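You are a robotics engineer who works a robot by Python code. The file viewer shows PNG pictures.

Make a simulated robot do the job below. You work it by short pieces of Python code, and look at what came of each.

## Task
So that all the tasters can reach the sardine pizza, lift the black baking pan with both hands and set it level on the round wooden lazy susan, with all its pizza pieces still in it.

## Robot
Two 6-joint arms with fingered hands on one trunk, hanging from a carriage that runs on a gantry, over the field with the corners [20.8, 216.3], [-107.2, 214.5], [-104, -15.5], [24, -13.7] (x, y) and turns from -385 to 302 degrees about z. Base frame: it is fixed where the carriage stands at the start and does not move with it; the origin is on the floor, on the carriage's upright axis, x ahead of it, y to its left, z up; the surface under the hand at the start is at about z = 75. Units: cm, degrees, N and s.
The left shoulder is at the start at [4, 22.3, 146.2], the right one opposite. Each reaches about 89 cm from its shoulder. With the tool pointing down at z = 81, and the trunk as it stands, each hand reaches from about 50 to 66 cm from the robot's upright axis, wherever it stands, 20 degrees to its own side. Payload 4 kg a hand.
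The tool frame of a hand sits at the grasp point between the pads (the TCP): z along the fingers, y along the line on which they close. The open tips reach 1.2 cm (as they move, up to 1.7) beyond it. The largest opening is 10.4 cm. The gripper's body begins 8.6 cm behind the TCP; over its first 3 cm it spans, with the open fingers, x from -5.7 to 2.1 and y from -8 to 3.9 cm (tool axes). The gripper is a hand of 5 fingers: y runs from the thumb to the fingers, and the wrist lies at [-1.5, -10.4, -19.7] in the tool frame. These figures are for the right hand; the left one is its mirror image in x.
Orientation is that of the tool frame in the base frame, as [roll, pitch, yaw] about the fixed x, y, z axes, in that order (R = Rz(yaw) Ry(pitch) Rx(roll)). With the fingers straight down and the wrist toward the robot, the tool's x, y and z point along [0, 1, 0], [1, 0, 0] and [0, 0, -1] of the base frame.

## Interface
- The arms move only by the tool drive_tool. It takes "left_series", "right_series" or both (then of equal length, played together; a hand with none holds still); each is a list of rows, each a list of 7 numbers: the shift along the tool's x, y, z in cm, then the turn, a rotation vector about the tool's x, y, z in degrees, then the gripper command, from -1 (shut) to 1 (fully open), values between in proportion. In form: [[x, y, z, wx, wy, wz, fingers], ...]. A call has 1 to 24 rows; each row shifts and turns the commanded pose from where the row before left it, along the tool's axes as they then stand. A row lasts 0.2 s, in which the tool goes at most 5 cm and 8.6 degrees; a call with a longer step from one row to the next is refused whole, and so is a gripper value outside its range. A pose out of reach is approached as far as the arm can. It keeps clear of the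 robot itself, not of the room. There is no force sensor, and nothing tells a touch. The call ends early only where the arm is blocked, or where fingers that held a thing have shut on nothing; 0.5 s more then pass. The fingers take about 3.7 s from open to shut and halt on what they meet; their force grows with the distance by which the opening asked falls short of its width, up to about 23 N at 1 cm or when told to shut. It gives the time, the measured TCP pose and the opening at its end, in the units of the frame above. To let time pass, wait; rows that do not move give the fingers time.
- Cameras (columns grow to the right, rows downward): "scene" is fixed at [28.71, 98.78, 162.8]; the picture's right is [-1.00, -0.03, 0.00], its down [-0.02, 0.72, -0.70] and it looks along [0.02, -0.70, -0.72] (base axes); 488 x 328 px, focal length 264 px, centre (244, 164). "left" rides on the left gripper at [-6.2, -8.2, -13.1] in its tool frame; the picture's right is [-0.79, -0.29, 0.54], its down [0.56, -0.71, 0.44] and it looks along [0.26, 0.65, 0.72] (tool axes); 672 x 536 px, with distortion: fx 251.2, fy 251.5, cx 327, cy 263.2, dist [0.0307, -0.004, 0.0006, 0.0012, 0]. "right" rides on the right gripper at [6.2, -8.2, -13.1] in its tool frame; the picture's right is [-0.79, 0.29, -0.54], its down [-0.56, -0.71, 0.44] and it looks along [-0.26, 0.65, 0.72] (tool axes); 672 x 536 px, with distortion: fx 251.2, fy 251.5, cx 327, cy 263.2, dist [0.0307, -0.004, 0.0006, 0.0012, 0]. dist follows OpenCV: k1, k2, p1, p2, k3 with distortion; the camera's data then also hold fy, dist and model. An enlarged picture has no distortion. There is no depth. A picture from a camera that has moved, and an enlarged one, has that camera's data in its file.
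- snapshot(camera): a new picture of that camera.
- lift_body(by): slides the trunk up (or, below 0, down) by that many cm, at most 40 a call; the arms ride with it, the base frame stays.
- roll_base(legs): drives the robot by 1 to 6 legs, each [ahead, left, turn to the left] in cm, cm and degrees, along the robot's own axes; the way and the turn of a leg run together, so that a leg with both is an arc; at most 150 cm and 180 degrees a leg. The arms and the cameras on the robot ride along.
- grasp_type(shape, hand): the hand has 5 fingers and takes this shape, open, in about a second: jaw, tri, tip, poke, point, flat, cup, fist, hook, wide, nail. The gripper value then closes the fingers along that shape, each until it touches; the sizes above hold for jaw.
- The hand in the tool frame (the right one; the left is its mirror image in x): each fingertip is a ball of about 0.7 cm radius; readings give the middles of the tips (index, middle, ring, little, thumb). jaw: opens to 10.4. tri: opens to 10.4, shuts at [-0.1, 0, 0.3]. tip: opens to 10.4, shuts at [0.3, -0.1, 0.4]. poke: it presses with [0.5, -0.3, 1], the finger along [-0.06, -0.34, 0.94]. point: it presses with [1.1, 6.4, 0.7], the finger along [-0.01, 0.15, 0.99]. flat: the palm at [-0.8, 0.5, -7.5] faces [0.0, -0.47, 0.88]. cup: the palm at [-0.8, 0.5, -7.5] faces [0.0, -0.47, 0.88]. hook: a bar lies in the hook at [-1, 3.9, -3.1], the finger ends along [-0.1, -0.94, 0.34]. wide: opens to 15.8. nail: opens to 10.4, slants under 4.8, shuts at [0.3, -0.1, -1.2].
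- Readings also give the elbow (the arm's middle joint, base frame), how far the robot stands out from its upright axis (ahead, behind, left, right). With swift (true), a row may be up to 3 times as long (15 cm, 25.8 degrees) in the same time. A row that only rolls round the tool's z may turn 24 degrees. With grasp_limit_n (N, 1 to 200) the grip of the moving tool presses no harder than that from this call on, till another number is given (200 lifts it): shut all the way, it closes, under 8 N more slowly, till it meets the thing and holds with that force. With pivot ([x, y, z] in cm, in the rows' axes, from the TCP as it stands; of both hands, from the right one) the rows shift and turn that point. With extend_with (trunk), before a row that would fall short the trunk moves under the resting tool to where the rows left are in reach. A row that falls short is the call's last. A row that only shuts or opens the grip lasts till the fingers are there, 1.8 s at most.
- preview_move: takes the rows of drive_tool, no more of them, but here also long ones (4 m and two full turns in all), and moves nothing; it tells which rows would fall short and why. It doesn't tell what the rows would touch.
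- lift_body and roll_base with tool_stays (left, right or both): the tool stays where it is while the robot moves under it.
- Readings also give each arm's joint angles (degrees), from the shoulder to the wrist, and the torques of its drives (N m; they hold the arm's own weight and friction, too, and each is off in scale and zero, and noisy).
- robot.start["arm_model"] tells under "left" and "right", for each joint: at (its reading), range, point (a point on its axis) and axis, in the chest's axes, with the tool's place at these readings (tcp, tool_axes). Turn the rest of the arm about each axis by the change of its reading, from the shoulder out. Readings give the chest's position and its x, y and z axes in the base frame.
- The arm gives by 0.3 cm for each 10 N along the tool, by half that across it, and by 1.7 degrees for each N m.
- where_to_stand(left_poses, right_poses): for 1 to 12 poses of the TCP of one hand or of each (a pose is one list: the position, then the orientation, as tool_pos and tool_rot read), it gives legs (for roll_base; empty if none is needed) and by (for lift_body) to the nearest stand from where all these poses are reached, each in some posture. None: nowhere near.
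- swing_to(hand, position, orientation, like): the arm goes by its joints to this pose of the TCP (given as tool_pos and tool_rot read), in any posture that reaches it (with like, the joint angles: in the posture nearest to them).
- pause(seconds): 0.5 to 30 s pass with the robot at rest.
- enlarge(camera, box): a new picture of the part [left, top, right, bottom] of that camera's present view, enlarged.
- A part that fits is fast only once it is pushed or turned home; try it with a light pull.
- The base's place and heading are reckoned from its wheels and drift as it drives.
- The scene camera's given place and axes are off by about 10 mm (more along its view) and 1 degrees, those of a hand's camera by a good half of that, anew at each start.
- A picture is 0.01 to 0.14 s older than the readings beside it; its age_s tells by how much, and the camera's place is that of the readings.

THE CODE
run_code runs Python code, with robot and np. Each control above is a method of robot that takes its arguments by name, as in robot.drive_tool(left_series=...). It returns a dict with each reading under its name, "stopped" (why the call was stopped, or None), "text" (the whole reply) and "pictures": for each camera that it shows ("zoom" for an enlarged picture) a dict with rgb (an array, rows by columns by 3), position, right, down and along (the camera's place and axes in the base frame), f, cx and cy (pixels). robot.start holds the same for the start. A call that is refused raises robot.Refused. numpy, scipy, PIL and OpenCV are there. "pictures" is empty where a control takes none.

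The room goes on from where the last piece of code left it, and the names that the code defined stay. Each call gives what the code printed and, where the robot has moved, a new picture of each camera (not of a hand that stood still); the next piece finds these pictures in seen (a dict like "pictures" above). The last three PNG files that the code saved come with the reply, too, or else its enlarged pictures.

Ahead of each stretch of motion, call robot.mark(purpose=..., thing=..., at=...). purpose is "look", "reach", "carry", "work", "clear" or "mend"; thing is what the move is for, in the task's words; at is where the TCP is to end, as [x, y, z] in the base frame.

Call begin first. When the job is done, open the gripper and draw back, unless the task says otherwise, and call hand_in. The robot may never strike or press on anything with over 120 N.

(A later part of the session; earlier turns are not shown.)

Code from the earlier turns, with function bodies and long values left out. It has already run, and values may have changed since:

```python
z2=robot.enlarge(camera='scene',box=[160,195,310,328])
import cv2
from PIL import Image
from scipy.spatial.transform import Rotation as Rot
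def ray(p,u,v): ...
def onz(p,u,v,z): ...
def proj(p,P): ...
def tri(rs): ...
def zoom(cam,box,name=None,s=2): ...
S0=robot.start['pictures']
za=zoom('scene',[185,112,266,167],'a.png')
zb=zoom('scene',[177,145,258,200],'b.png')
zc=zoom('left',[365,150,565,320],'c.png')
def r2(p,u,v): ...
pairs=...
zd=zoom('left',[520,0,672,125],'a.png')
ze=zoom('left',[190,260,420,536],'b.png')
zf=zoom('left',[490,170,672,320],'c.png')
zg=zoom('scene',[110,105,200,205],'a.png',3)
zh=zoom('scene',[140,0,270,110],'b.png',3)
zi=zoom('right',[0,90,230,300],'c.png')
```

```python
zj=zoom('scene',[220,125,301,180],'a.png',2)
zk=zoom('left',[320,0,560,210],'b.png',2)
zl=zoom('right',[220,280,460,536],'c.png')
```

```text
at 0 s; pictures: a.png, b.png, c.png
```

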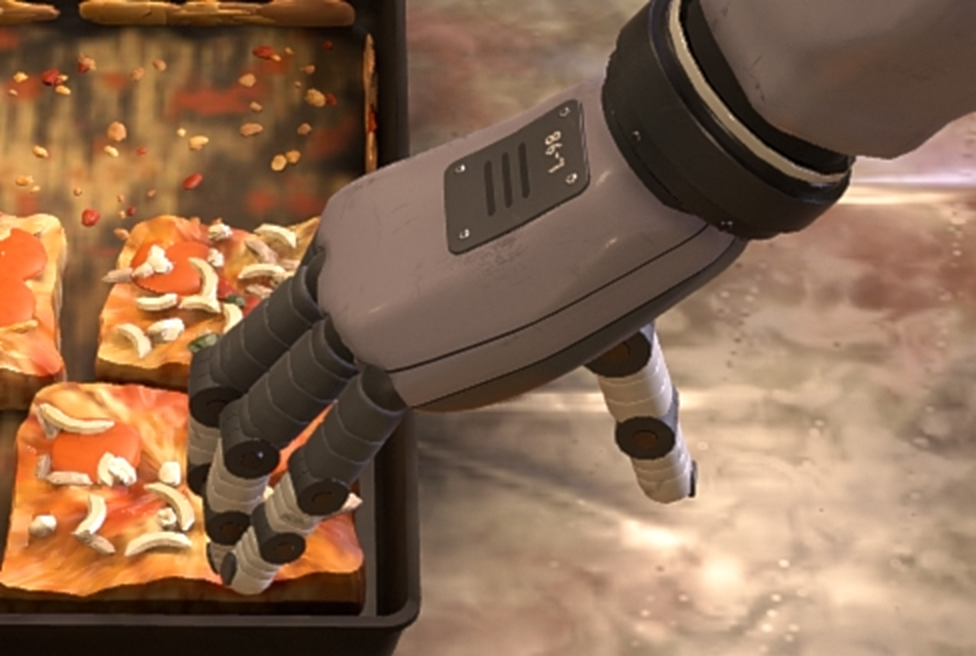

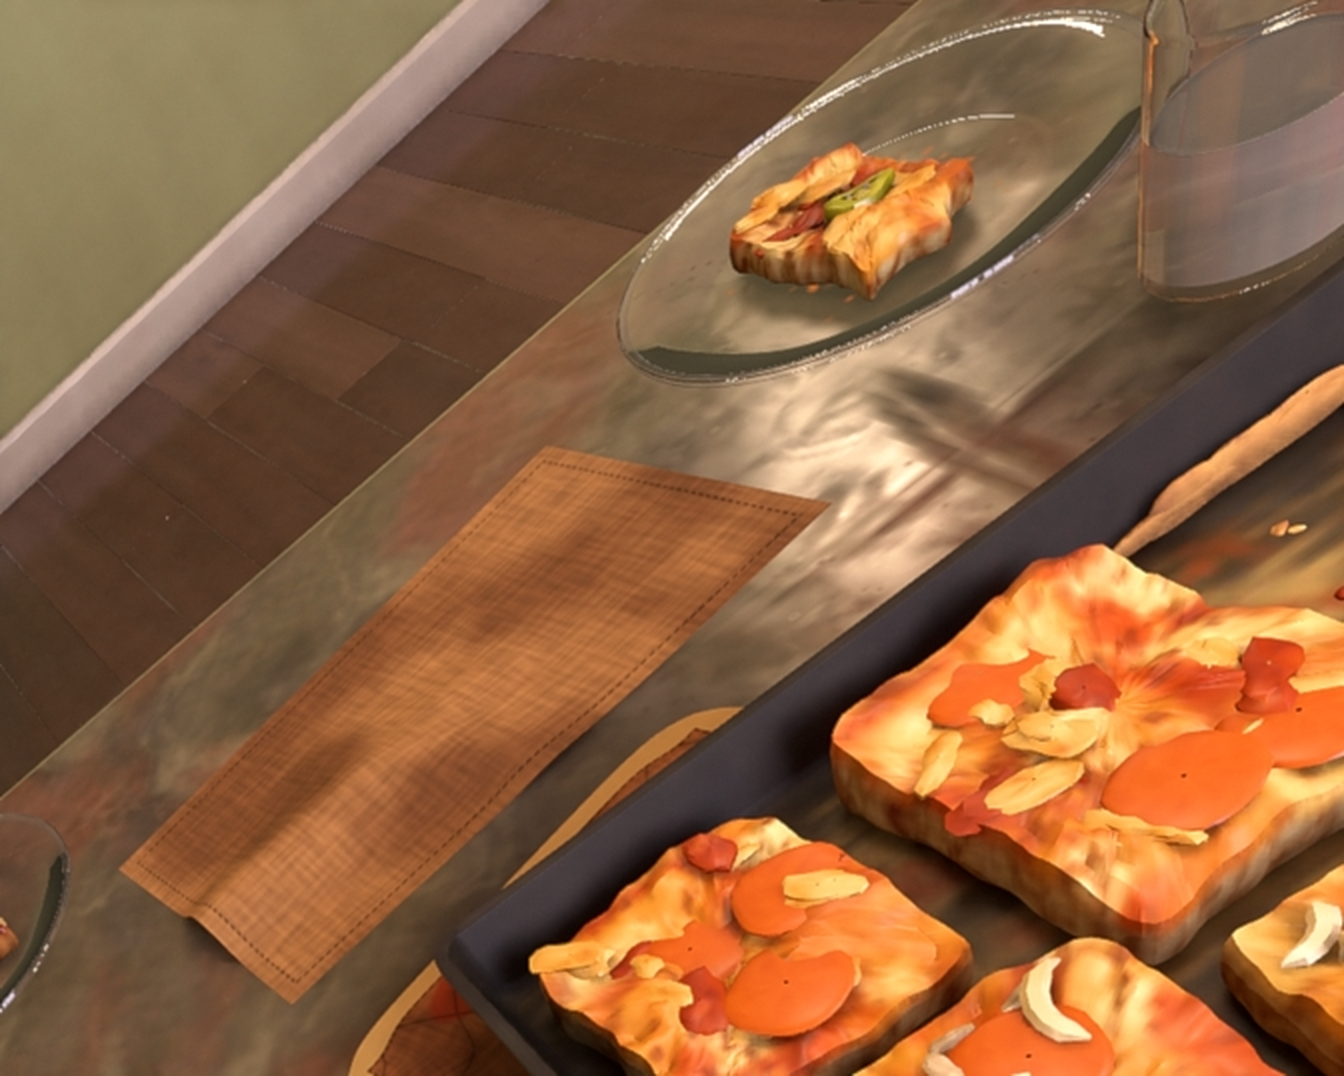

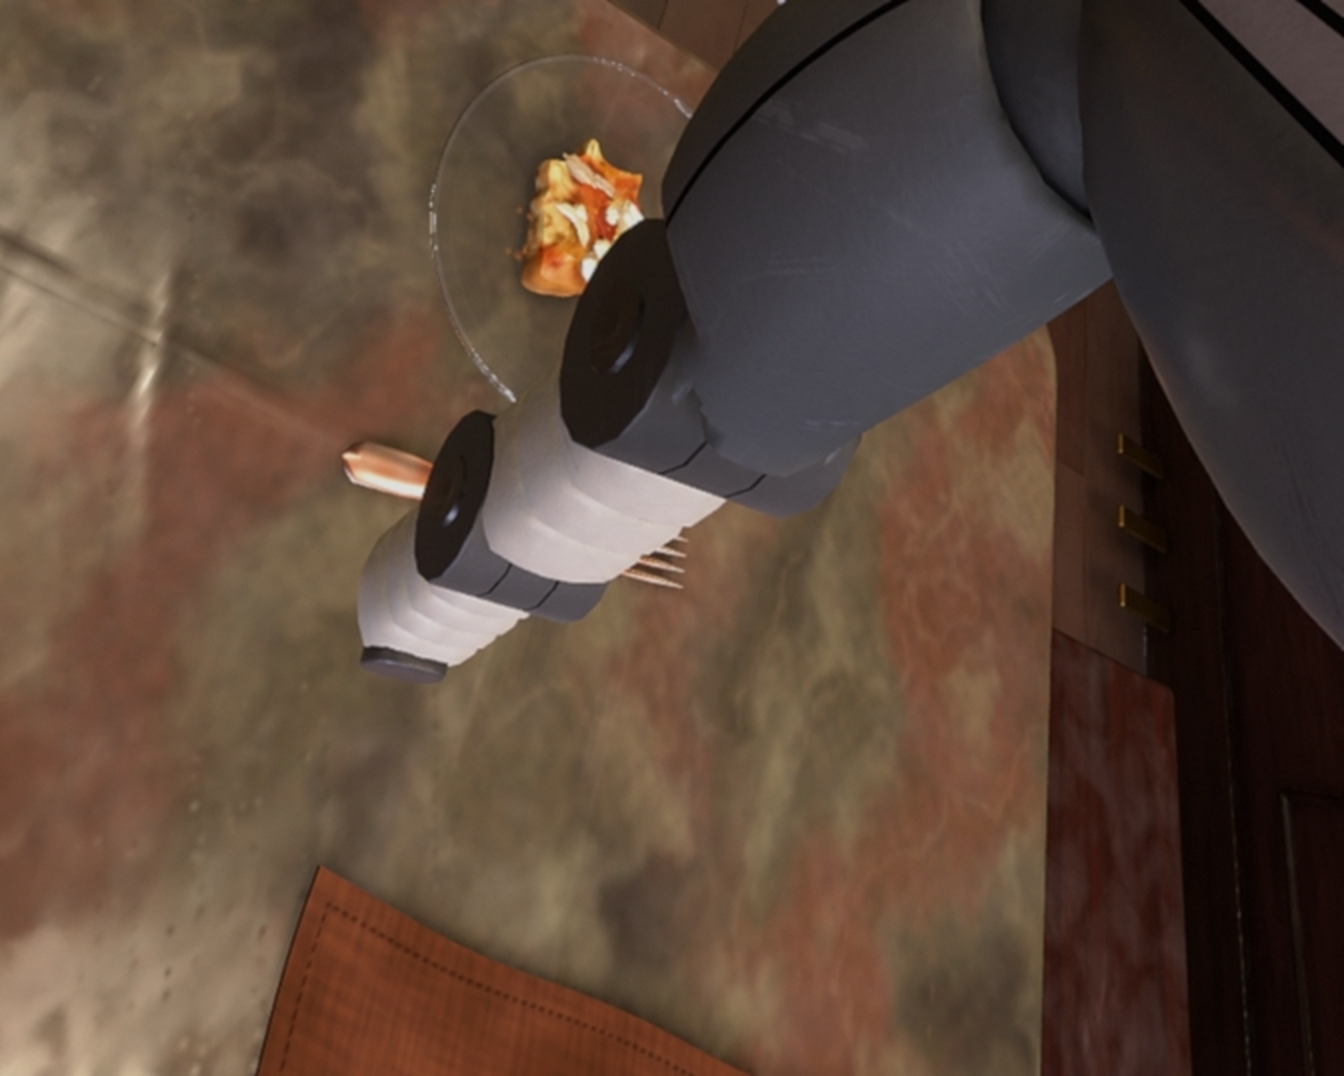

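```python
from scipy.optimize import least_squares
def Rm(rpy): return Rot.from_euler('xyz',rpy,degrees=True).as_matrix()
st=robot.start
def tips(r,h): return np.array(r[h+'_tool_pos'])+np.array(r[h+'_fingertips'])@Rm(r[h+'_tool_rot']).T
def corr(p,c):
    q=dict(p); M=np.stack([p['right'],p['down'],p['along']],1)
    q['position']=np.array(p['position'])+M@c[:3]
    M2=M@Rot.from_rotvec(np.radians(c[3:6])).as_matrix()
    q['right'],q['down'],q['along']=M2.T
    return q
OB={}
def ob(name,cam,p,uv,s=2): OB.setdefault(name,[]).append((cam,p,np.array(uv)/s))
for k,(a,b) in pairs.items():
    if k.startswith('pan'): continue
    ob(k,'scene',zb,a); ob(k,'left',zc,b)
for i,(a,b) in enumerate([((255,245),(755,578)),((321,201),(1118,464)),((352,234),(1068,594)),((360,329),(703,895)),((331,363),(516,966)),((389,351),(690,981)),((458,307),(1067,905)),((398,246),(1148,666)),((209,177),(862,341))]):
    ob('crumb%d'%i,'scene',za,a); ob('crumb%d'%i,'left',zd,b)
for i,(a,b) in enumerate([((550,459),(548,446)),((902,422),(831,504)),((878,861),(292,1004)),((478,914),(120,869))]):
    ob('mat%d'%i,'scene',zg,a,3); ob('mat%d'%i,'left',zk,b)
ob('mat0','right',zi,(215,208))
ob('jal','scene',zg,(692,251),3); ob('jal','left',zk,(858,190)); ob('jal','right',zi,(505,476))
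ob('red0','scene',zh,(811,753),3); ob('red0','right',zl,(319,866))
ob('fork','scene',zh,(629,796),3); ob('fork','right',zl,(343,459))
ob('fork2','scene',zh,(644,666),3); ob('fork2','right',zl,(682,586))
ob('Lthumb','scene',zj,(668,478)); ob('Llittle','scene',zj,(249,569))
ob('Rthumb','scene',zh,(669,314),3); ob('Rindex','scene',zh,(459,321),3)
KN={'Lthumb':tips(st,'left')[4],'Llittle':tips(st,'left')[3],'Rthumb':tips(st,'right')[4],'Rindex':tips(st,'right')[0]}
cams=['scene','left','right']
def bundle(flat=('mat0','mat1','mat2','mat3','red0'),verbose=True):
    names=[k for k in OB if k not in KN and len(OB[k])>1]
    P0=[tri([ray(p,*uv) for c,p,uv in OB[k]])[0] for k in names]
    def res(x):
        C={c:x[6*i:6*i+6] for i,c in enumerate(cams)}
        P=dict(zip(names,x[19:].reshape(-1,3))); P.update(KN)
        r=[C['scene']/[0.8,0.8,1.3,0.7,0.7,0.7],C['left']/0.4,C['right']/0.4]
        for k in P:
            for c,p,uv in OB[k]:
                e=(proj(corr(p,C[c]),P[k])[0]-uv)/p['f']
                r.append(e/(0.002 if k in KN else (0.0008 if c=='scene' else 0.0015)))
        r.append([(P[k][2]-x[18])/0.15 for k in flat])
        return np.concatenate(r)
    s=least_squares(res,np.r_[np.zeros(18),75,np.ravel(P0)])
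    C={c:s.x[6*i:6*i+6] for i,c in enumerate(cams)}
    P=dict(zip(names,s.x[19:].reshape(-1,3)))
    if verbose:
        print('cost',s.cost,len(s.fun),'table',s.x[18])
        for c in C: print(c,C[c].round(2))
        for k in P: print(k,P[k].round(2))
    return C,P
C,PT=bundle()
def cs(p): return corr(p,C['scene'])
def cl(p): return corr(p,C['left'])
def cr(p): return corr(p,C['right'])
print(tri([r2(cs(zb),146,372),r2(cl(zc),246,232)]))
print(tri([r2(cs(zb),912,373),r2(cl(zc),965,986)]))
print(tri([r2(cs(za),190,105),r2(cl(zd),1005,77)]))
```

```text
cost 12.1528289888857 131 table 75.33198115600302
scene [ 0.45 -0.55  0.47 -0.34  0.58  0.72]
left [ 0.03  0.16 -0.33  0.36  0.12  0.09]
right [ 0.33 -0.12 -0.26  0.16  0.02 -0.04]
tomato dot [43.07 18.99 78.99]
tomato dot2 [36.61 16.58 78.91]
cheese [38.23 20.44 78.97]
almond [45.11 16.25 79.23]
trivet inner corner [52.82 29.9  76.59]
trivet inner corner2 [36.58 25.78 77.09]
pizza corner [39.71 22.91 78.46]
crumb0 [48.98 -6.88 76.78]
crumb1 [ 46.47 -10.07  76.73]
crumb2 [44.92 -7.83 76.67]
crumb3 [44.   -1.45 76.75]
crumb4 [45.03  0.59 76.69]
crumb5 [ 4.267e+01 -2.000e-02  7.681e+01]
crumb6 [40.03 -3.   76.69]
crumb7 [42.86 -6.91 76.71]
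crumb8 [ 51.33 -10.64  77.52]
mat0 [81.25  5.9  75.23]
mat1 [64.49  3.09 75.22]
mat2 [60.   30.67 75.35]
mat3 [76.11 33.57 75.4 ]
jal [77.22 -7.5  77.41]
red0 [ 49.59 -57.3   75.45]
fork [ 61.96 -51.85  75.26]
fork2 [ 63.53 -69.72  75.82]
(array([52.25316822, 25.33624886, 79.66368676]), [0.05, 0.05])
(array([25.30603994, 25.01971974, 79.51269607]), [0.13, 0.13])
(array([ 52.21208903, -13.12737803,  79.59107763]), [0.09, 0.09])
at 0 s; pictures: none, as the robot has not moved
```

```python
def ortho(ps,x0,x1,y0,y1,z,s=20,name='a.png',grid=5):
    # picture: right = -y, up = +x
    xs=np.arange(x1,x0,-1/s); ys=np.arange(y1,y0,-1/s)
    X,Y=np.meshgrid(xs,ys,indexing='ij')
    P=np.stack([X.ravel(),Y.ravel(),np.full(X.size,z)],1)
    out=np.zeros(X.shape+(3,),np.uint8)
    for p in ps:
        uv=proj(p,P).reshape(X.shape+(2,)).astype(np.float32)-0.5
        im=cv2.remap(p['rgb'],uv[...,0],uv[...,1],cv2.INTER_CUBIC)
        m=(uv[...,0]>=0)&(uv[...,1]>=0)&(uv[...,0]<p['rgb'].shape[1]-1)&(uv[...,1]<p['rgb'].shape[0]-1)&(((P-p['position'])@p['along']).reshape(X.shape)>1)
        out[m]=im[m]
    out=(255*(out/255.)**0.7).astype(np.uint8)
    for x in np.arange(np.ceil(x0/grid)*grid,x1,grid):
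        r=int(round((x1-x)*s)); out[r%len(xs),::3]=(0,255,255); cv2.putText(out,'x%g'%x,(2,r-2),0,0.5,(255,255,255),1)
    for y in np.arange(np.ceil(y0/grid)*grid,y1,grid):
        c=int(round((y1-y)*s)); out[::3,c%len(ys)]=(0,255,255); cv2.putText(out,'y%g'%y,(c+2,12),0,0.5,(255,255,255),1)
    Image.fromarray(out).save(name)
ortho([cs(S0['scene']),cs(za),cs(zb)],15,70,-25,35,79.6,name='a.png')
ortho([cl(S0['left']),cl(zk),cl(zc),cl(zd),cl(zf)],15,70,-25,35,79.6,name='b.png')
# lazy susan: inner top edge and outline
pz=z2['pictures']['zoom']
im=Image.fromarray(pz['rgb']); im.resize((im.width*3,im.height*3),Image.LANCZOS).save('c.png')
```

```text
at 0 s; pictures: a.png, b.png, c.png
```

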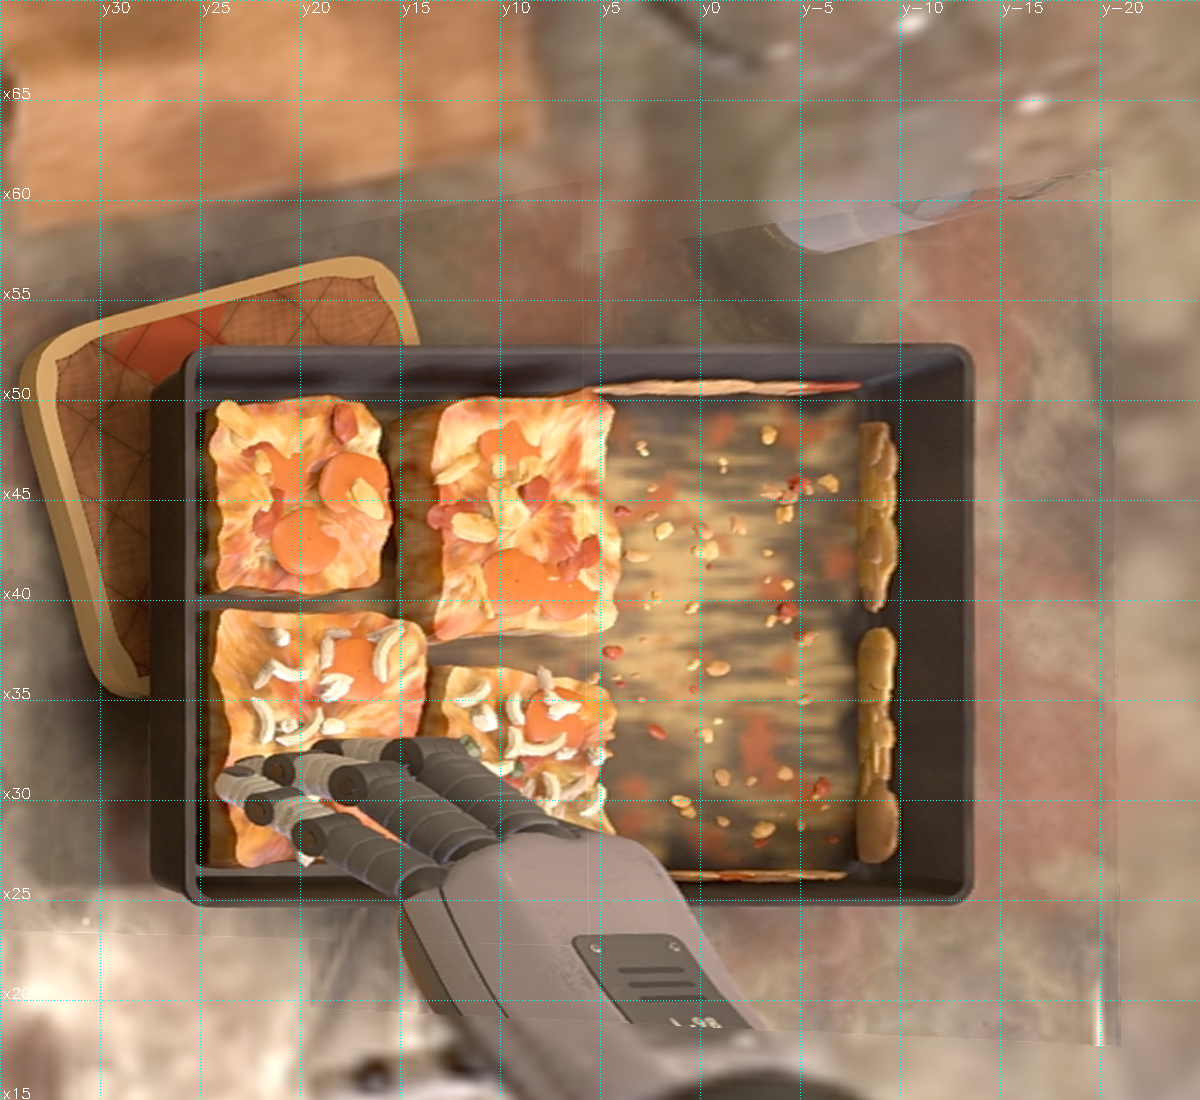

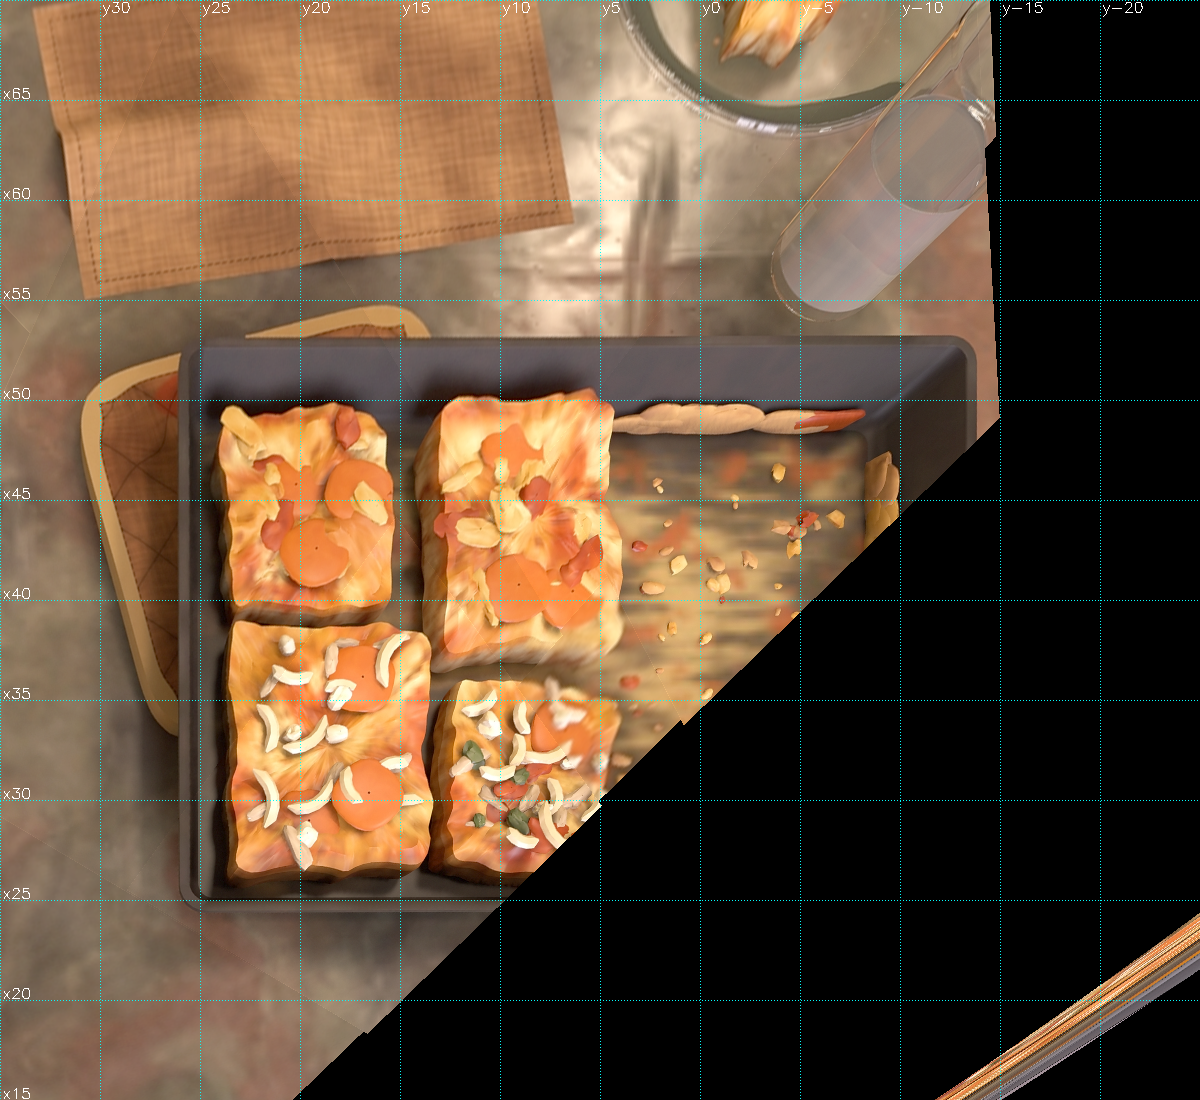

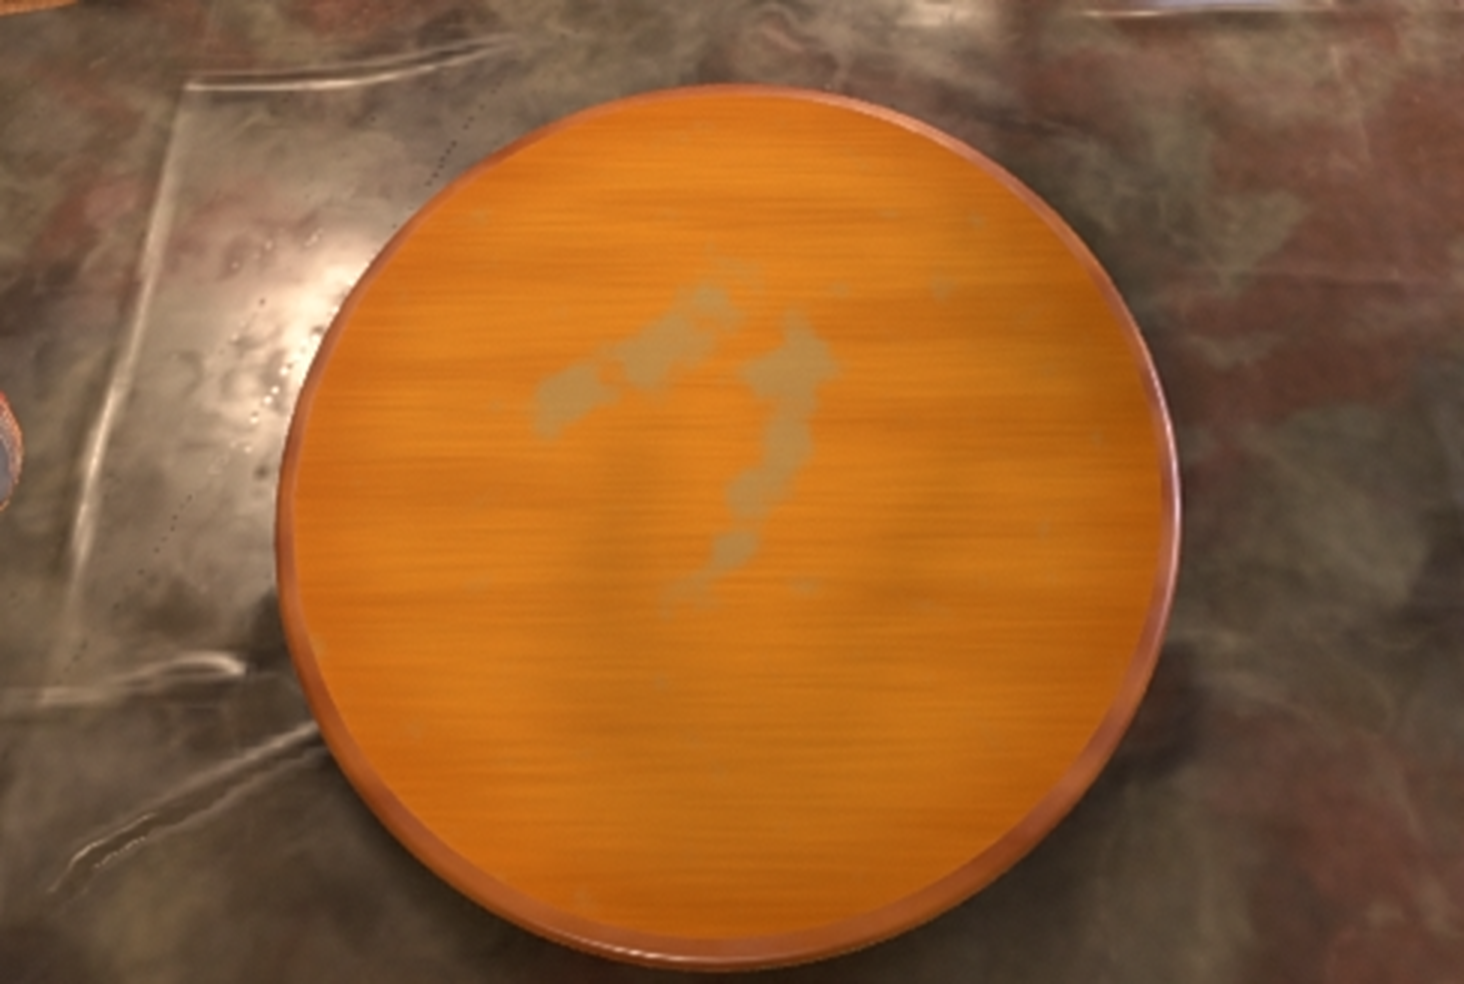

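```python
sp=[(730,97),(293,520),(1161,510),(720,940),(500,880),(950,880),(370,290),(1020,205),(560,131),(900,126),(352,745),(1100,730)]
lp=[(700,68),(600,83),(850,134),(950,280),(1007,550),(985,760),(900,960),(820,1070),(365,1070),(285,900),(258,720),(275,520)]
for z in (76,78,80):
    for nm,pts in (('s',[onz(cs(pz),u/3,v/3,z) for u,v in sp]),('l',[onz(cl(ze),u/2,v/2,z) for u,v in lp])):
        pts=np.array(pts); s=least_squares(lambda x:np.hypot(pts[:,0]-x[0],pts[:,1]-x[1])-x[2],[30,60,20]); print(z,nm,s.x.round(2),s.fun.std().round(2))
def rs(x):
    pts=np.array([onz(cs(pz),u/3,v/3,x[3]) for u,v in sp]+[onz(cl(ze),u/2,v/2,x[3]) for u,v in lp])
    return np.hypot(pts[:,0]-x[0],pts[:,1]-x[1])-x[2]
s=least_squares(rs,[30,60,20,78]); print(s.x,s.fun.round(2))
print('jar base',onz(cs(zg),1000/3,235/3,75.3), 'jar top', [onz(cs(zg),968/3,70/3,z).round(1) for z in (85,87,89)])
print('thermos',onz(cs(zh),1302/3,825/3,75.3),[onz(cs(zh),1317/3,593/3,z).round(1) for z in (92,95,98)])
ortho([cs(S0['scene']),cs(pz)],5,60,30,90,s.x[3],name='a.png')
ortho([cl(S0['left']),cl(ze)],5,60,30,90,s.x[3],name='b.png')
ortho([cs(S0['scene'])],-40,100,-100,90,75.3,s=7,name='c.png',grid=10)
```

```text
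76 s [32.07 58.29 19.77] 0.1
76 l [32.91 62.11 20.91] 0.13
78 s [31.99 59.2  19.31] 0.1
78 l [32.   60.47 19.79] 0.12
80 s [31.9  60.12 18.86] 0.1
80 l [31.09 58.83 18.67] 0.11
[31.74452824 59.65165403 19.18230021 78.97512034] [-0.11  0.11 -0.29 -0.16 -0.16 -0.08  0.03 -0.43  0.14 -0.1   0.13 -0.17
  0.04 -0.05 -0.09 -0.19  0.08  0.29  0.27  0.35  0.28  0.04 -0.04  0.11]
jar base [ 62.18699697 -11.60092007  75.3       ] jar top [array([ 62.4, -12.9,  85. ]), array([ 61.5, -10. ,  87. ]), array([60.6, -7.2, 89. ])]
thermos [ 14.64689916 -48.33264234  75.3       ] [array([ 14.8, -48.6,  92. ]), array([ 15.3, -42.4,  95. ]), array([ 15.9, -36.1,  98. ])]
at 0 s; pictures: a.png, b.png, c.png
```

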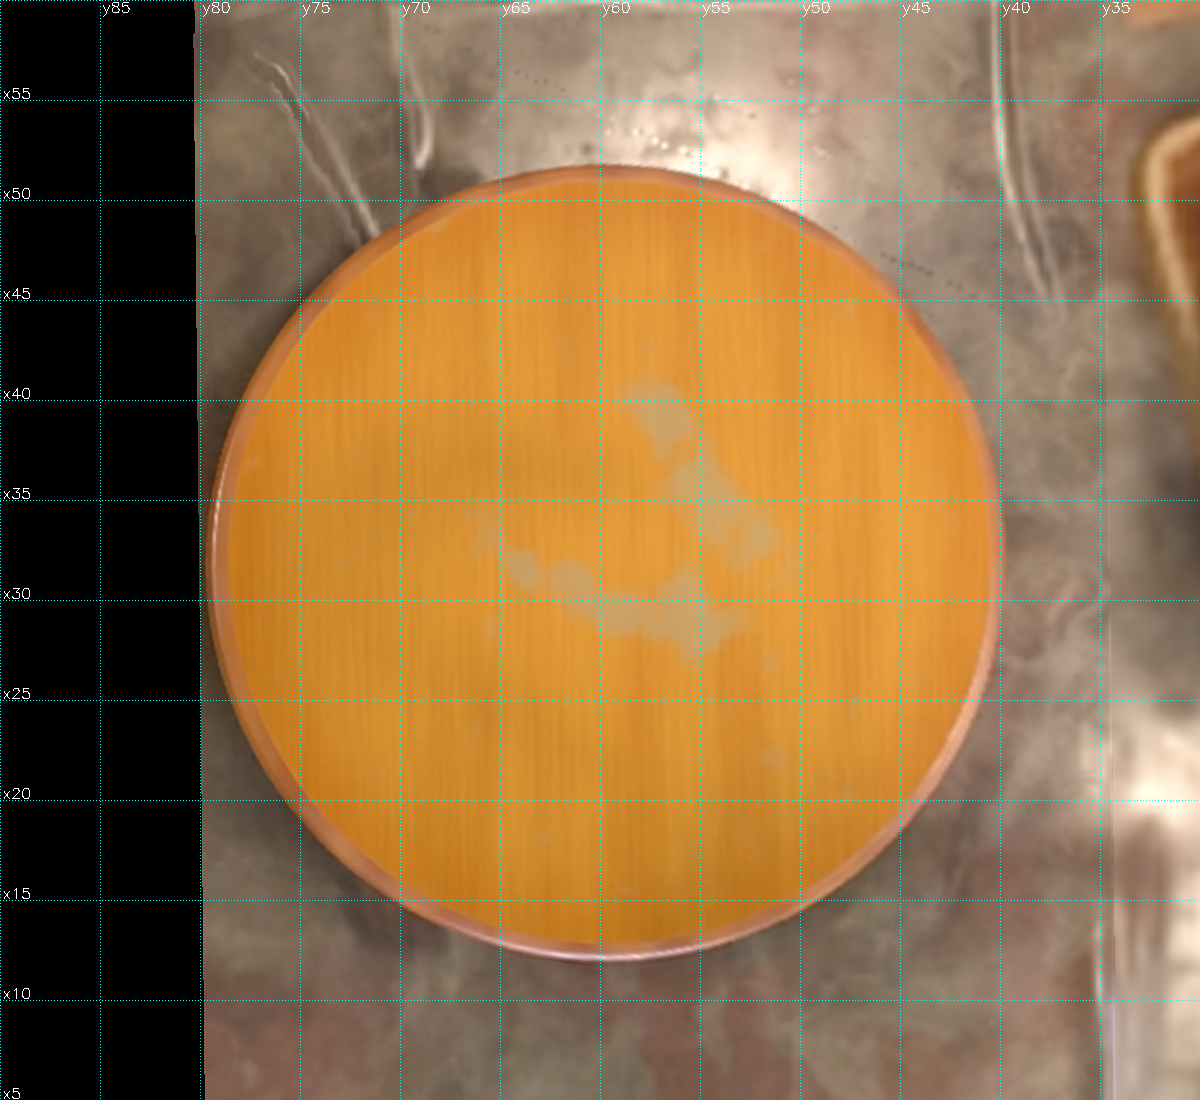

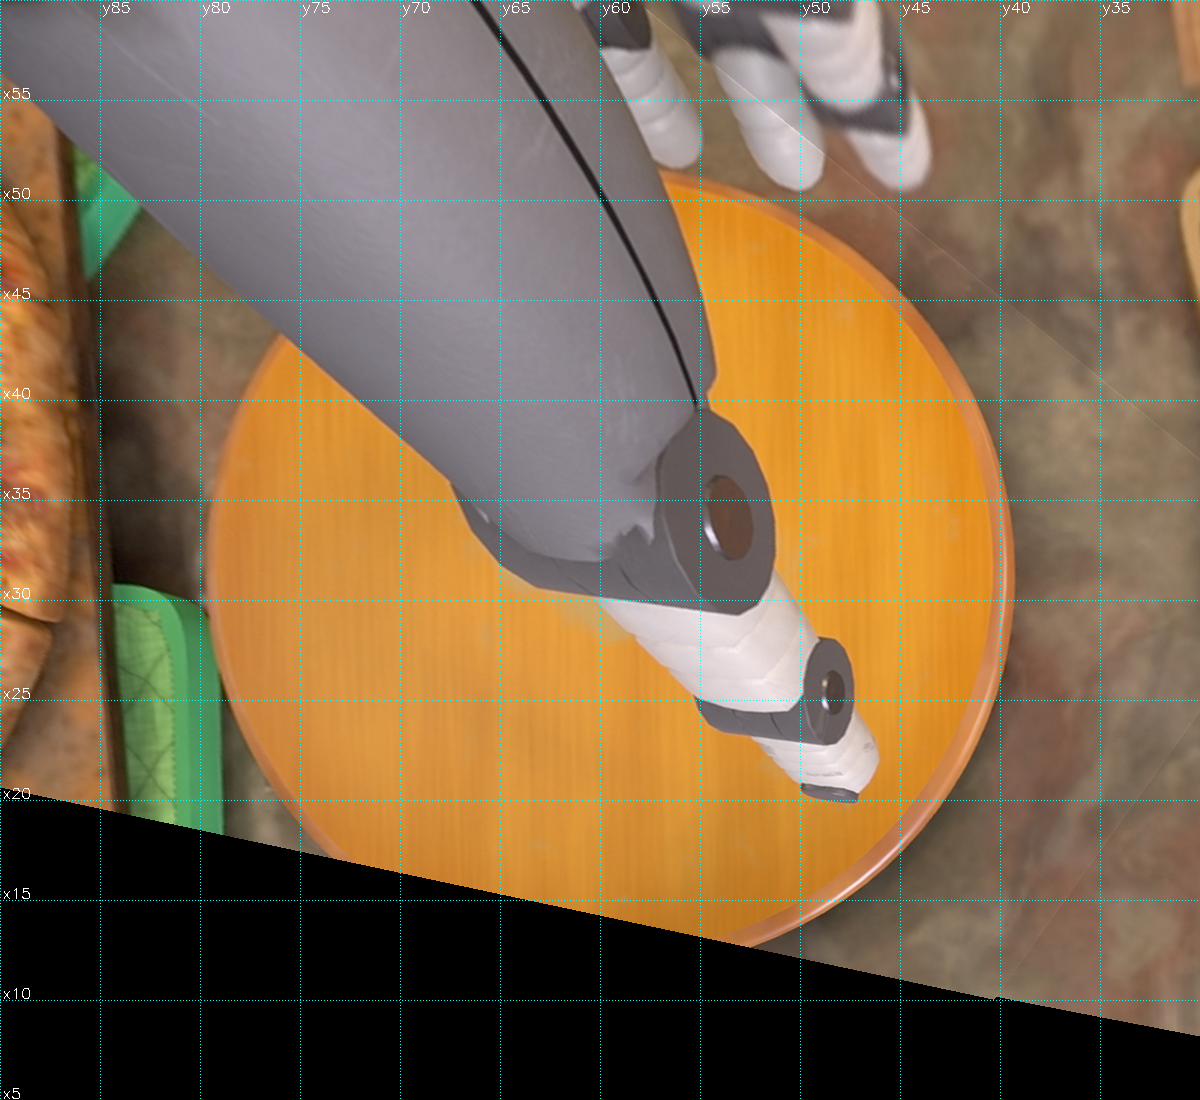

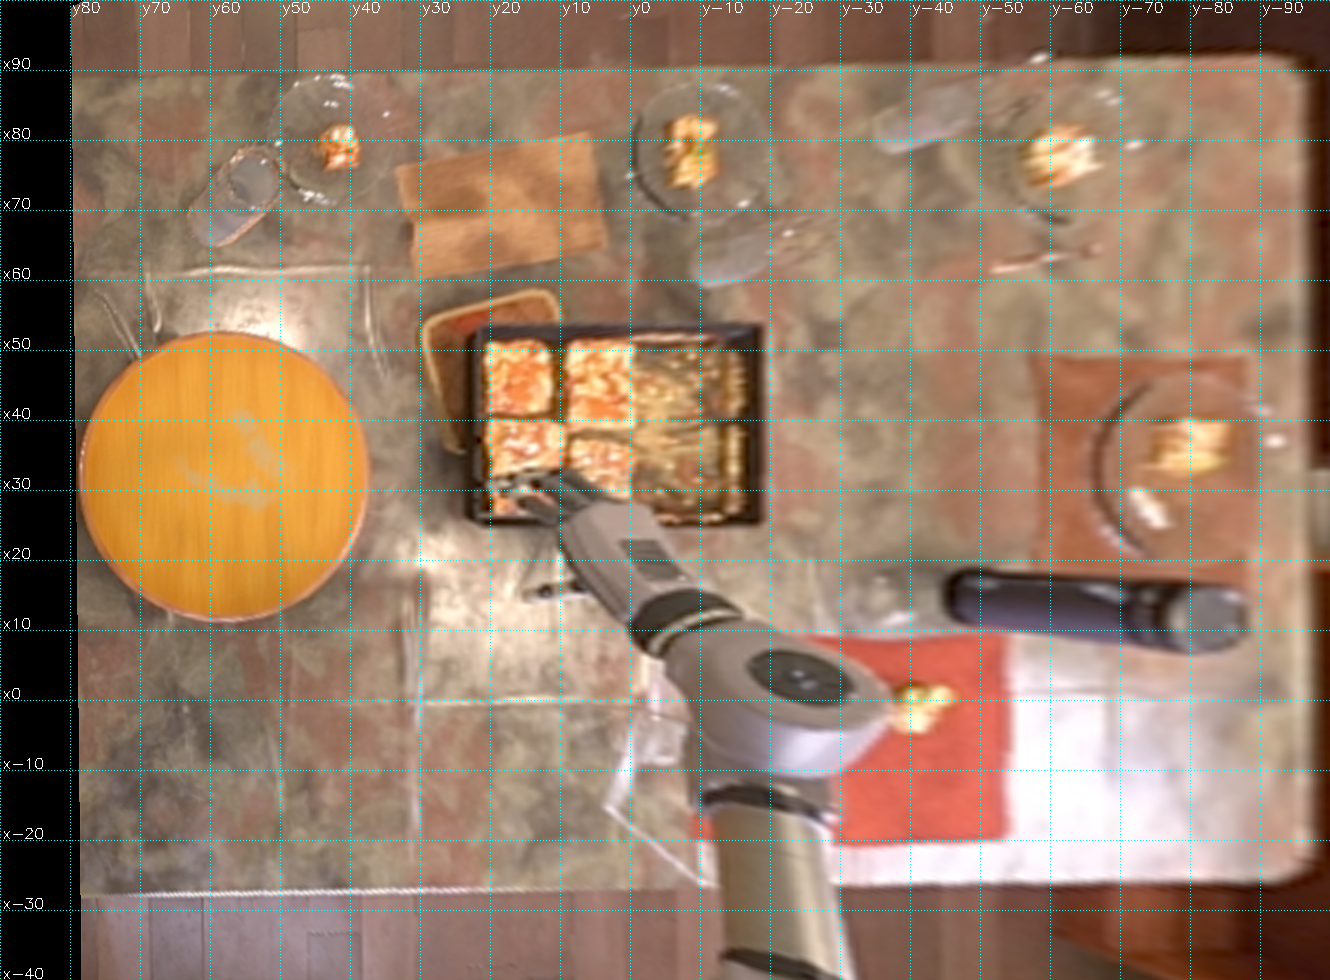

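```python
AM=robot.start['arm_model']
def fk(h,q,chest):
    m=AM[h]; R=np.eye(3); t=np.zeros(3); pts=[]
    for i in range(7):
        a=np.array(m['axis'][i]); p=np.array(m['point'][i]); pts.append(R@p+t+chest)
        if np.linalg.norm(a)<0.5: continue
        Ri=Rot.from_rotvec(a/np.linalg.norm(a)*np.radians(q[i]-m['at'][i])).as_matrix()
        t=t+R@(p-Ri@p); R=R@Ri
    return R@np.array(m['tcp'])+t+chest, R@np.array(m['tool_axes']).T, np.array(pts)
IDX=[0,1,3,4,5,6]
def ik(h,P,R,q0,chest):
    rg=np.array(AM[h]['range'])[IDX]
    def f(x):
        q=np.zeros(7); q[IDX]=x; p,r,_=fk(h,q,chest)
        return np.r_[p-P,Rot.from_matrix(r@R.T).as_rotvec()*30]
    s=least_squares(f,np.clip(np.array(q0,float)[IDX],rg[:,0]+.1,rg[:,1]-.1),bounds=(rg[:,0],rg[:,1]))
    q=np.zeros(7); q[IDX]=s.x; return q,np.linalg.norm(s.fun)
def grasp_R(h,tilt,thumb_in=True):
    sg=1 if h=='left' else -1
    t=np.radians(tilt)
    z=np.array([0,-sg*np.sin(t),-np.cos(t)]); y=np.array([0,sg*np.cos(t),-np.sin(t)])
    if not thumb_in: y=-y
    return np.stack([np.cross(y,z),y,z],1)
from scipy.spatial.transform import Slerp
np.set_printoptions(suppress=True,linewidth=160)
for chest in ([0,0,146.15],[0,6,146.15],[0,6,140],[-7,6,140]):
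  chest=np.array(chest)
  for ti,tilt in ((True,12),(True,20),(False,12)):
    for h,G in (('left',[38.7,25.3,78.6]),('right',[38.7,-13.1,78.6])):
        q=st[h+'_joint angles']; P0=np.array(st[h+'_tool_pos']); R0=Rm(st[h+'_tool_rot']); R1=grasp_R(h,tilt,ti)
        sl=Slerp([0,1],Rot.from_matrix([R0,R1])); em=0
        G=np.array(G); Gu=G+[0,0,9]
        for a in np.linspace(0,1,12):
            q,e=ik(h,P0+(Gu-P0)*a,sl(a).as_matrix(),q,np.array([0,0,146.15])*(1-a)+chest*a); em=max(em,e)
        qu=q
        q,e=ik(h,G,R1,q,chest)
        print(chest,ti,tilt,h,qu.round(0),q.round(0),round(em,2),round(e,2),'elbow',fk(h,q,chest)[2][3].round(0),'wrist',fk(h,q,chest)[2][5].round(0))
```

```text
[  0.     0.   146.15] True 12 left [ -1. -13.   0.  85. -38. -85.  93.] [  3. -10.   0.  64. -37. -71. 104.] 0.0 0.0 elbow [  9.  16. 112.] wrist [ 37.  19. 100.]
[  0.     0.   146.15] True 12 right [  2. -23.   0.  75. -46. -83. 100.] [  5. -22.   0.  54. -51. -71. 115.] 3.24 0.0 elbow [ 10.  -9. 115.] wrist [ 37.  -7. 100.]
[  0.     0.   146.15] True 20 left [ -1.  -9.   0.  89. -26. -88.  91.] [  2.  -7.   0.  68. -25. -72.  99.] 0.0 0.0 elbow [  8.  18. 112.] wrist [ 37.  22. 101.]
[  0.     0.   146.15] True 20 right [  1. -23.   0.  81. -39. -84.  95.] [  3. -20.   0.  61. -40. -70. 107.] 1.66 0.0 elbow [  9. -10. 114.] wrist [ 37. -10. 101.]
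[  0.     0.   146.15] False 12 left [  5.  18.   0.  81.  67. -90. -94.] [  16.   14.    0.   50.   63.  -82. -114.] 0.0 0.0 elbow [ 16.  31. 115.] wrist [40. 40. 96.]
[  0.     0.   146.15] False 12 right [  4.   1.   0.  87.  50. -91. -89.] [  11.    1.    0.   61.   52.  -79. -105.] 0.0 0.0 elbow [ 13. -23. 113.] wrist [ 40. -27.  96.]
[  0.     6.   146.15] True 12 left [ -1. -21.   0.  82. -46. -83.  96.] [  3. -16.   0.  60. -44. -71. 109.] 0.0 0.0 elbow [  9.  19. 113.] wrist [ 37.  19. 100.]
[  0.     6.   146.15] True 12 right [ -1. -21.   0.  82. -46. -83.  96.] [  3. -16.   0.  60. -44. -71. 109.] 0.0 0.0 elbow [  9.  -7. 113.] wrist [ 37.  -7. 100.]
[  0.     6.   146.15] True 20 left [ -1. -18.   0.  86. -35. -86.  93.] [  2. -14.   0.  66. -33. -71. 102.] 0.0 0.0 elbow [  8.  20. 113.] wrist [ 37.  22. 101.]
[  0.     6.   146.15] True 20 right [ -1. -18.   0.  86. -35. -86.  93.] [  2. -14.   0.  65. -33. -71. 102.] 0.0 0.0 elbow [  8.  -8. 113.] wrist [ 37. -10. 101.]
[  0.     6.   146.15] False 12 left [  4.  10.   0.  85.  59. -90. -91.] [  12.    8.    0.   58.   58.  -80. -108.] 0.0 0.0 elbow [ 14.  33. 114.] wrist [40. 40. 96.]
[  0.     6.   146.15] False 12 right [  4.  10.   0.  86.  59. -90. -91.] [  12.    8.    0.   58.   58.  -80. -108.] 0.0 0.0 elbow [ 14. -21. 113.] wrist [ 40. -27.  96.]
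[  0   6 140] True 12 left [ -1. -23.   0.  92. -48. -91.  88.] [ -0. -19.   0.  76. -45. -80. 100.] 0.63 0.0 elbow [  7.  17. 107.] wrist [ 37.  19. 100.]
[  0   6 140] True 12 right [ -0. -23.   0.  92. -47. -91.  89.] [ -0. -19.   0.  76. -45. -80. 100.] 0.78 0.0 elbow [  7.  -5. 108.] wrist [ 37.  -7. 100.]
[  0   6 140] True 20 left [ -1. -21.   0.  97. -38. -94.  86.] [ -1. -16.   0.  80. -34. -81.  95.] 0.0 0.0 elbow [  7.  19. 107.] wrist [ 37.  22. 101.]
[  0   6 140] True 20 right [ -1. -21.   0.  96. -38. -94.  86.] [ -1. -17.   0.  80. -34. -81.  96.] 0.0 0.0 elbow [  7.  -6. 107.] wrist [ 37. -10. 101.]
[  0   6 140] False 12 left [  2.  13.   0.  99.  62. -95. -81.] [  6.  10.   0.  78.  59. -88. -96.] 0.0 0.0 elbow [ 10.  34. 107.] wrist [40. 40. 96.]
[  0   6 140] False 12 right [  2.  12.   0.  99.  62. -96. -81.] [  6.   9.   0.  78.  58. -88. -96.] 0.0 0.0 elbow [ 10. -22. 107.] wrist [ 40. -27.  96.]
[ -7   6 140] True 12 left [ 11. -20.   0.  79. -45. -92.  93.] [ 12. -16.   0.  61. -42. -80. 104.] 0.0 0.0 elbow [  7.  19. 108.] wrist [ 37.  19. 100.]
[ -7   6 140] True 12 right [ 11. -20.   0.  79. -45. -92.  93.] [ 12. -17.   0.  61. -42. -80. 104.] 0.0 0.0 elbow [  7.  -6. 108.] wrist [ 37.  -7. 100.]
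[ -7   6 140] True 20 left [ 11. -17.   0.  83. -34. -95.  90.] [ 12. -14.   0.  66. -31. -81.  99.] 0.0 0.0 elbow [  7.  20. 108.] wrist [ 37.  22. 101.]
[ -7   6 140] True 20 right [ 11. -17.   0.  83. -34. -95.  91.] [ 12. -14.   0.  66. -31. -81.  99.] 0.0 0.0 elbow [  7.  -8. 108.] wrist [ 37. -10. 101.]
[ -7   6 140] False 12 left [ 15.  10.   0.  83.  59. -96. -85.] [  20.    8.    0.   58.   56.  -86. -101.] 0.0 0.0 elbow [ 12.  33. 109.] wrist [40. 40. 96.]
[ -7   6 140] False 12 right [ 15.  10.   0.  83.  59. -96. -85.] [  20.    8.    0.   59.   56.  -86. -101.] 0.0 0.0 elbow [ 12. -21. 109.] wrist [ 40. -27.  96.]
at 0 s; pictures: none, as the robot has not moved
```

```python
def rows_from(P0,R0,poses,grips):
    rows=[];P,R=np.array(P0,float),R0
    for (P1,R1),g in zip(poses,grips):
        rows.append([*map(float,R.T@(P1-P)),*map(float,np.degrees(Rot.from_matrix(R.T@R1).as_rotvec())),float(g)]); P,R=np.array(P1,float),R1
    return rows
def pose(r,h): return np.array(r[h+'_tool_pos'],float),Rm(r[h+'_tool_rot'])
for tilt in (15,20,25):
    L=rows_from(*pose(st,'left'),[(np.array([38.7,20.5,87]),grasp_R('left',tilt)),(np.array([38.7,19.3,78.4]),grasp_R('left',tilt)),(np.array([38.7,19.3,87]),grasp_R('left',tilt))],[1]*3)
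    R_=rows_from(*pose(st,'right'),[(np.array([38.7,-20.5,87]),grasp_R('right',tilt)),(np.array([38.7,-19.3,78.4]),grasp_R('right',tilt)),(np.array([38.7,-19.3,87]),grasp_R('right',tilt))],[1]*3)
    print(tilt,robot.preview_move(left_series=L,right_series=R_)['text'])
e=lambda R:list(Rot.from_matrix(R).as_euler('xyz',degrees=True))
print(robot.where_to_stand(left_poses=[[39.3,25.3,78.4]+e(grasp_R('left',20)),[39.3,25.3,87]+e(grasp_R('left',20))],right_poses=[[39.3,-13.1,78.4]+e(grasp_R('right',20)),[39.3,-13.1,87]+e(grasp_R('right',20))])['text'])
```

```text
15 left hand would fall short: row 1, 2, 3 (row 1: the arm would meet the robot's body; short by 10.3 cm and 36.0 degrees; another posture of the arm reaches the last pose; with extend_with the robot looks for a place from which the rows are in reach)
right hand would fall short: row 1, 2, 3 (row 1: the arm would meet the robot's body; short by 9.2 cm and 22.0 degrees; another posture of the arm reaches the last pose; with extend_with the robot looks for a place from which the rows are in reach)
left fingertips at the last pose, as now bent (base frame): [[39.8, 24.8, 85.3], [37.7, 24.9, 85.2], [35.6, 25.0, 85.6], [33.2, 25.1, 87.4], [38.7, 13.5, 88.4]]
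right fingertips at the last pose, as now bent (base frame): [[39.8, -24.9, 85.1], [37.7, -25.0, 85.0], [35.6, -25.1, 85.4], [33.2, -25.2, 87.2], [38.7, -13.6, 88.2]]
20 left hand would fall short: row 1, 2, 3 (row 1: the arm would meet the robot's body; short by 8.2 cm and 30.0 degrees; another posture of the arm reaches the last pose; with extend_with the robot looks for a place from which the rows are in reach)
right hand would fall short: row 1, 2, 3 (row 1: the arm would meet the robot's body; short by 6.6 cm and 15.0 degrees; another posture of the arm reaches the last pose; with extend_with the robot looks for a place from which the rows are in reach)
left fingertips at the last pose, as now bent (base frame): [[39.8, 24.6, 84.9], [37.7, 24.7, 84.7], [35.6, 24.8, 85.1], [33.2, 25.1, 86.9], [38.7, 13.7, 88.9]]
right fingertips at the last pose, as now bent (base frame): [[39.8, -24.7, 84.6], [37.7, -24.8, 84.5], [35.6, -24.9, 84.9], [33.2, -25.2, 86.7], [38.7, -13.8, 88.7]]
25 left hand would fall short: row 1, 2, 3 (row 1: the arm would meet the robot's body; short by 5.1 cm and 18.0 degrees; the last pose is in reach with the trunk moved by 10.0 cm; with extend_with the robot looks for a place from which the rows are in reach)
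right hand would fall short: row 1, 2, 3 (row 1: the arm would meet the robot's body; short by 3.4 cm and 8.0 degrees; the last pose is in reach with the trunk moved by 10.0 cm; with extend_with the robot looks for a place from which the rows are in reach)
left fingertips at the last pose, as now bent (base frame): [[39.8, 24.4, 84.4], [37.7, 24.5, 84.3], [35.6, 24.6, 84.6], [33.2, 25.0, 86.4], [38.7, 13.8, 89.4]]
right fingertips at the last pose, as now bent (base frame): [[39.8, -24.5, 84.2], [37.7, -24.6, 84.0], [35.6, -24.8, 84.4], [33.2, -25.2, 86.2], [38.7, -14.0, 89.2]]
legs: [[0.0, 7.5, 0.0]]
by: -10.0
at 0 s; pictures: scene
```

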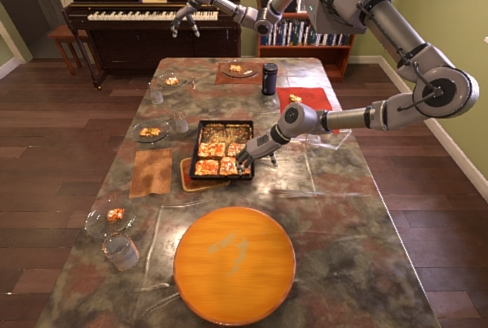

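```python
def prev(dx,dz,tilt,ti=True):
    S={}
    for h,sg in (('left',1),('right',-1)):
        R=grasp_R(h,tilt,ti)
        S[h]=rows_from(*pose(st,h),[(np.array([39.2+dx,sg*21.5,86+dz]),R),(np.array([39.2+dx,sg*19.1,78.2+dz]),R),(np.array([39.2+dx,sg*19.1,87+dz]),R)],[-0.6]*3)
    t=robot.preview_move(left_series=S['left'],right_series=S['right'])['text']
    print(dx,dz,tilt,ti,[l[:125] for l in t.split('\n')[:2]])
prev(0,0,12,False)
for dx,dz in ((0,0),(10,5),(15,10),(20,15)):
    for tilt in (20,25,30):
        prev(dx,dz,tilt)
```

```text
0 0 12 False ['every row is in reach', 'left fingertips at the last pose, as now bent (base frame): [[38.1, 13.3, 88.0], [40.2, 13.2, 88.0], [42.3, 13.3, 88.4], [44.']
0 0 20 True ["left hand would fall short: row 1, 2, 3 (row 1: the arm would meet the robot's body; short by 6.1 cm and 22.0 degrees; anothe", "right hand would fall short: row 1, 2, 3 (row 1: the arm would meet the robot's body; short by 4.1 cm and 9.0 degrees; anothe"]
0 0 25 True ["left hand would fall short: row 2, 3 (row 2: the arm would meet the robot's body; short by 8.3 cm and 1.0 degrees; the last p", "right hand would fall short: row 2, 3 (row 2: the arm would meet the robot's body; short by 7.4 cm and 0.0 degrees; the last "]
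0 0 30 True ["left hand would fall short: row 3 (row 3: the arm would meet the robot's body; short by 4.0 cm and 0.0 degrees; the last pose", "right hand would fall short: row 3 (row 3: the arm would meet the robot's body; short by 4.2 cm and 0.0 degrees; the last pos"]
10 5 20 True ["left hand would fall short: row 1, 2, 3 (row 1: the arm would meet the robot's body; short by 4.5 cm and 13.0 degrees; anothe", "right hand would fall short: row 1, 2, 3 (row 1: the arm would meet the robot's body; short by 1.5 cm and 5.0 degrees; anothe"]
10 5 25 True ["left hand would fall short: row 3 (row 3: the arm would meet the robot's body; short by 7.1 cm and 0.0 degrees; the last pose", "right hand would fall short: row 3 (row 3: the arm would meet the robot's body; short by 6.9 cm and 0.0 degrees; the last pos"]
10 5 30 True ['every row is in reach', 'left fingertips at the last pose, as now bent (base frame): [[50.3, 23.9, 89.0], [48.2, 24.0, 88.8], [46.1, 24.2, 89.2], [43.']
15 10 20 True ["left hand would fall short: row 3 (row 3: the arm would meet the robot's body; short by 1.9 cm and 0.0 degrees; another postu", "right hand would fall short: row 3 (row 3: the arm would meet the robot's body; short by 1.9 cm and 0.0 degrees; another post"]
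15 10 25 True ['every row is in reach', 'left fingertips at the last pose, as now bent (base frame): [[55.3, 24.2, 94.4], [53.2, 24.3, 94.3], [51.1, 24.4, 94.7], [48.']
15 10 30 True ['every row is in reach', 'left fingertips at the last pose, as now bent (base frame): [[55.3, 23.9, 94.0], [53.2, 24.0, 93.9], [51.1, 24.2, 94.2], [48.']
20 15 20 True ['every row is in reach', 'left fingertips at the last pose, as now bent (base frame): [[60.3, 24.4, 99.9], [58.2, 24.5, 99.8], [56.1, 24.6, 100.1], [53']
20 15 25 True ['every row is in reach', 'left fingertips at the last pose, as now bent (base frame): [[60.3, 24.2, 99.4], [58.2, 24.3, 99.3], [56.1, 24.4, 99.7], [53.']
20 15 30 True ['every row is in reach', 'left fingertips at the last pose, as now bent (base frame): [[60.3, 23.9, 99.0], [58.2, 24.0, 98.9], [56.1, 24.2, 99.2], [53.']
at 0 s; pictures: scene
```

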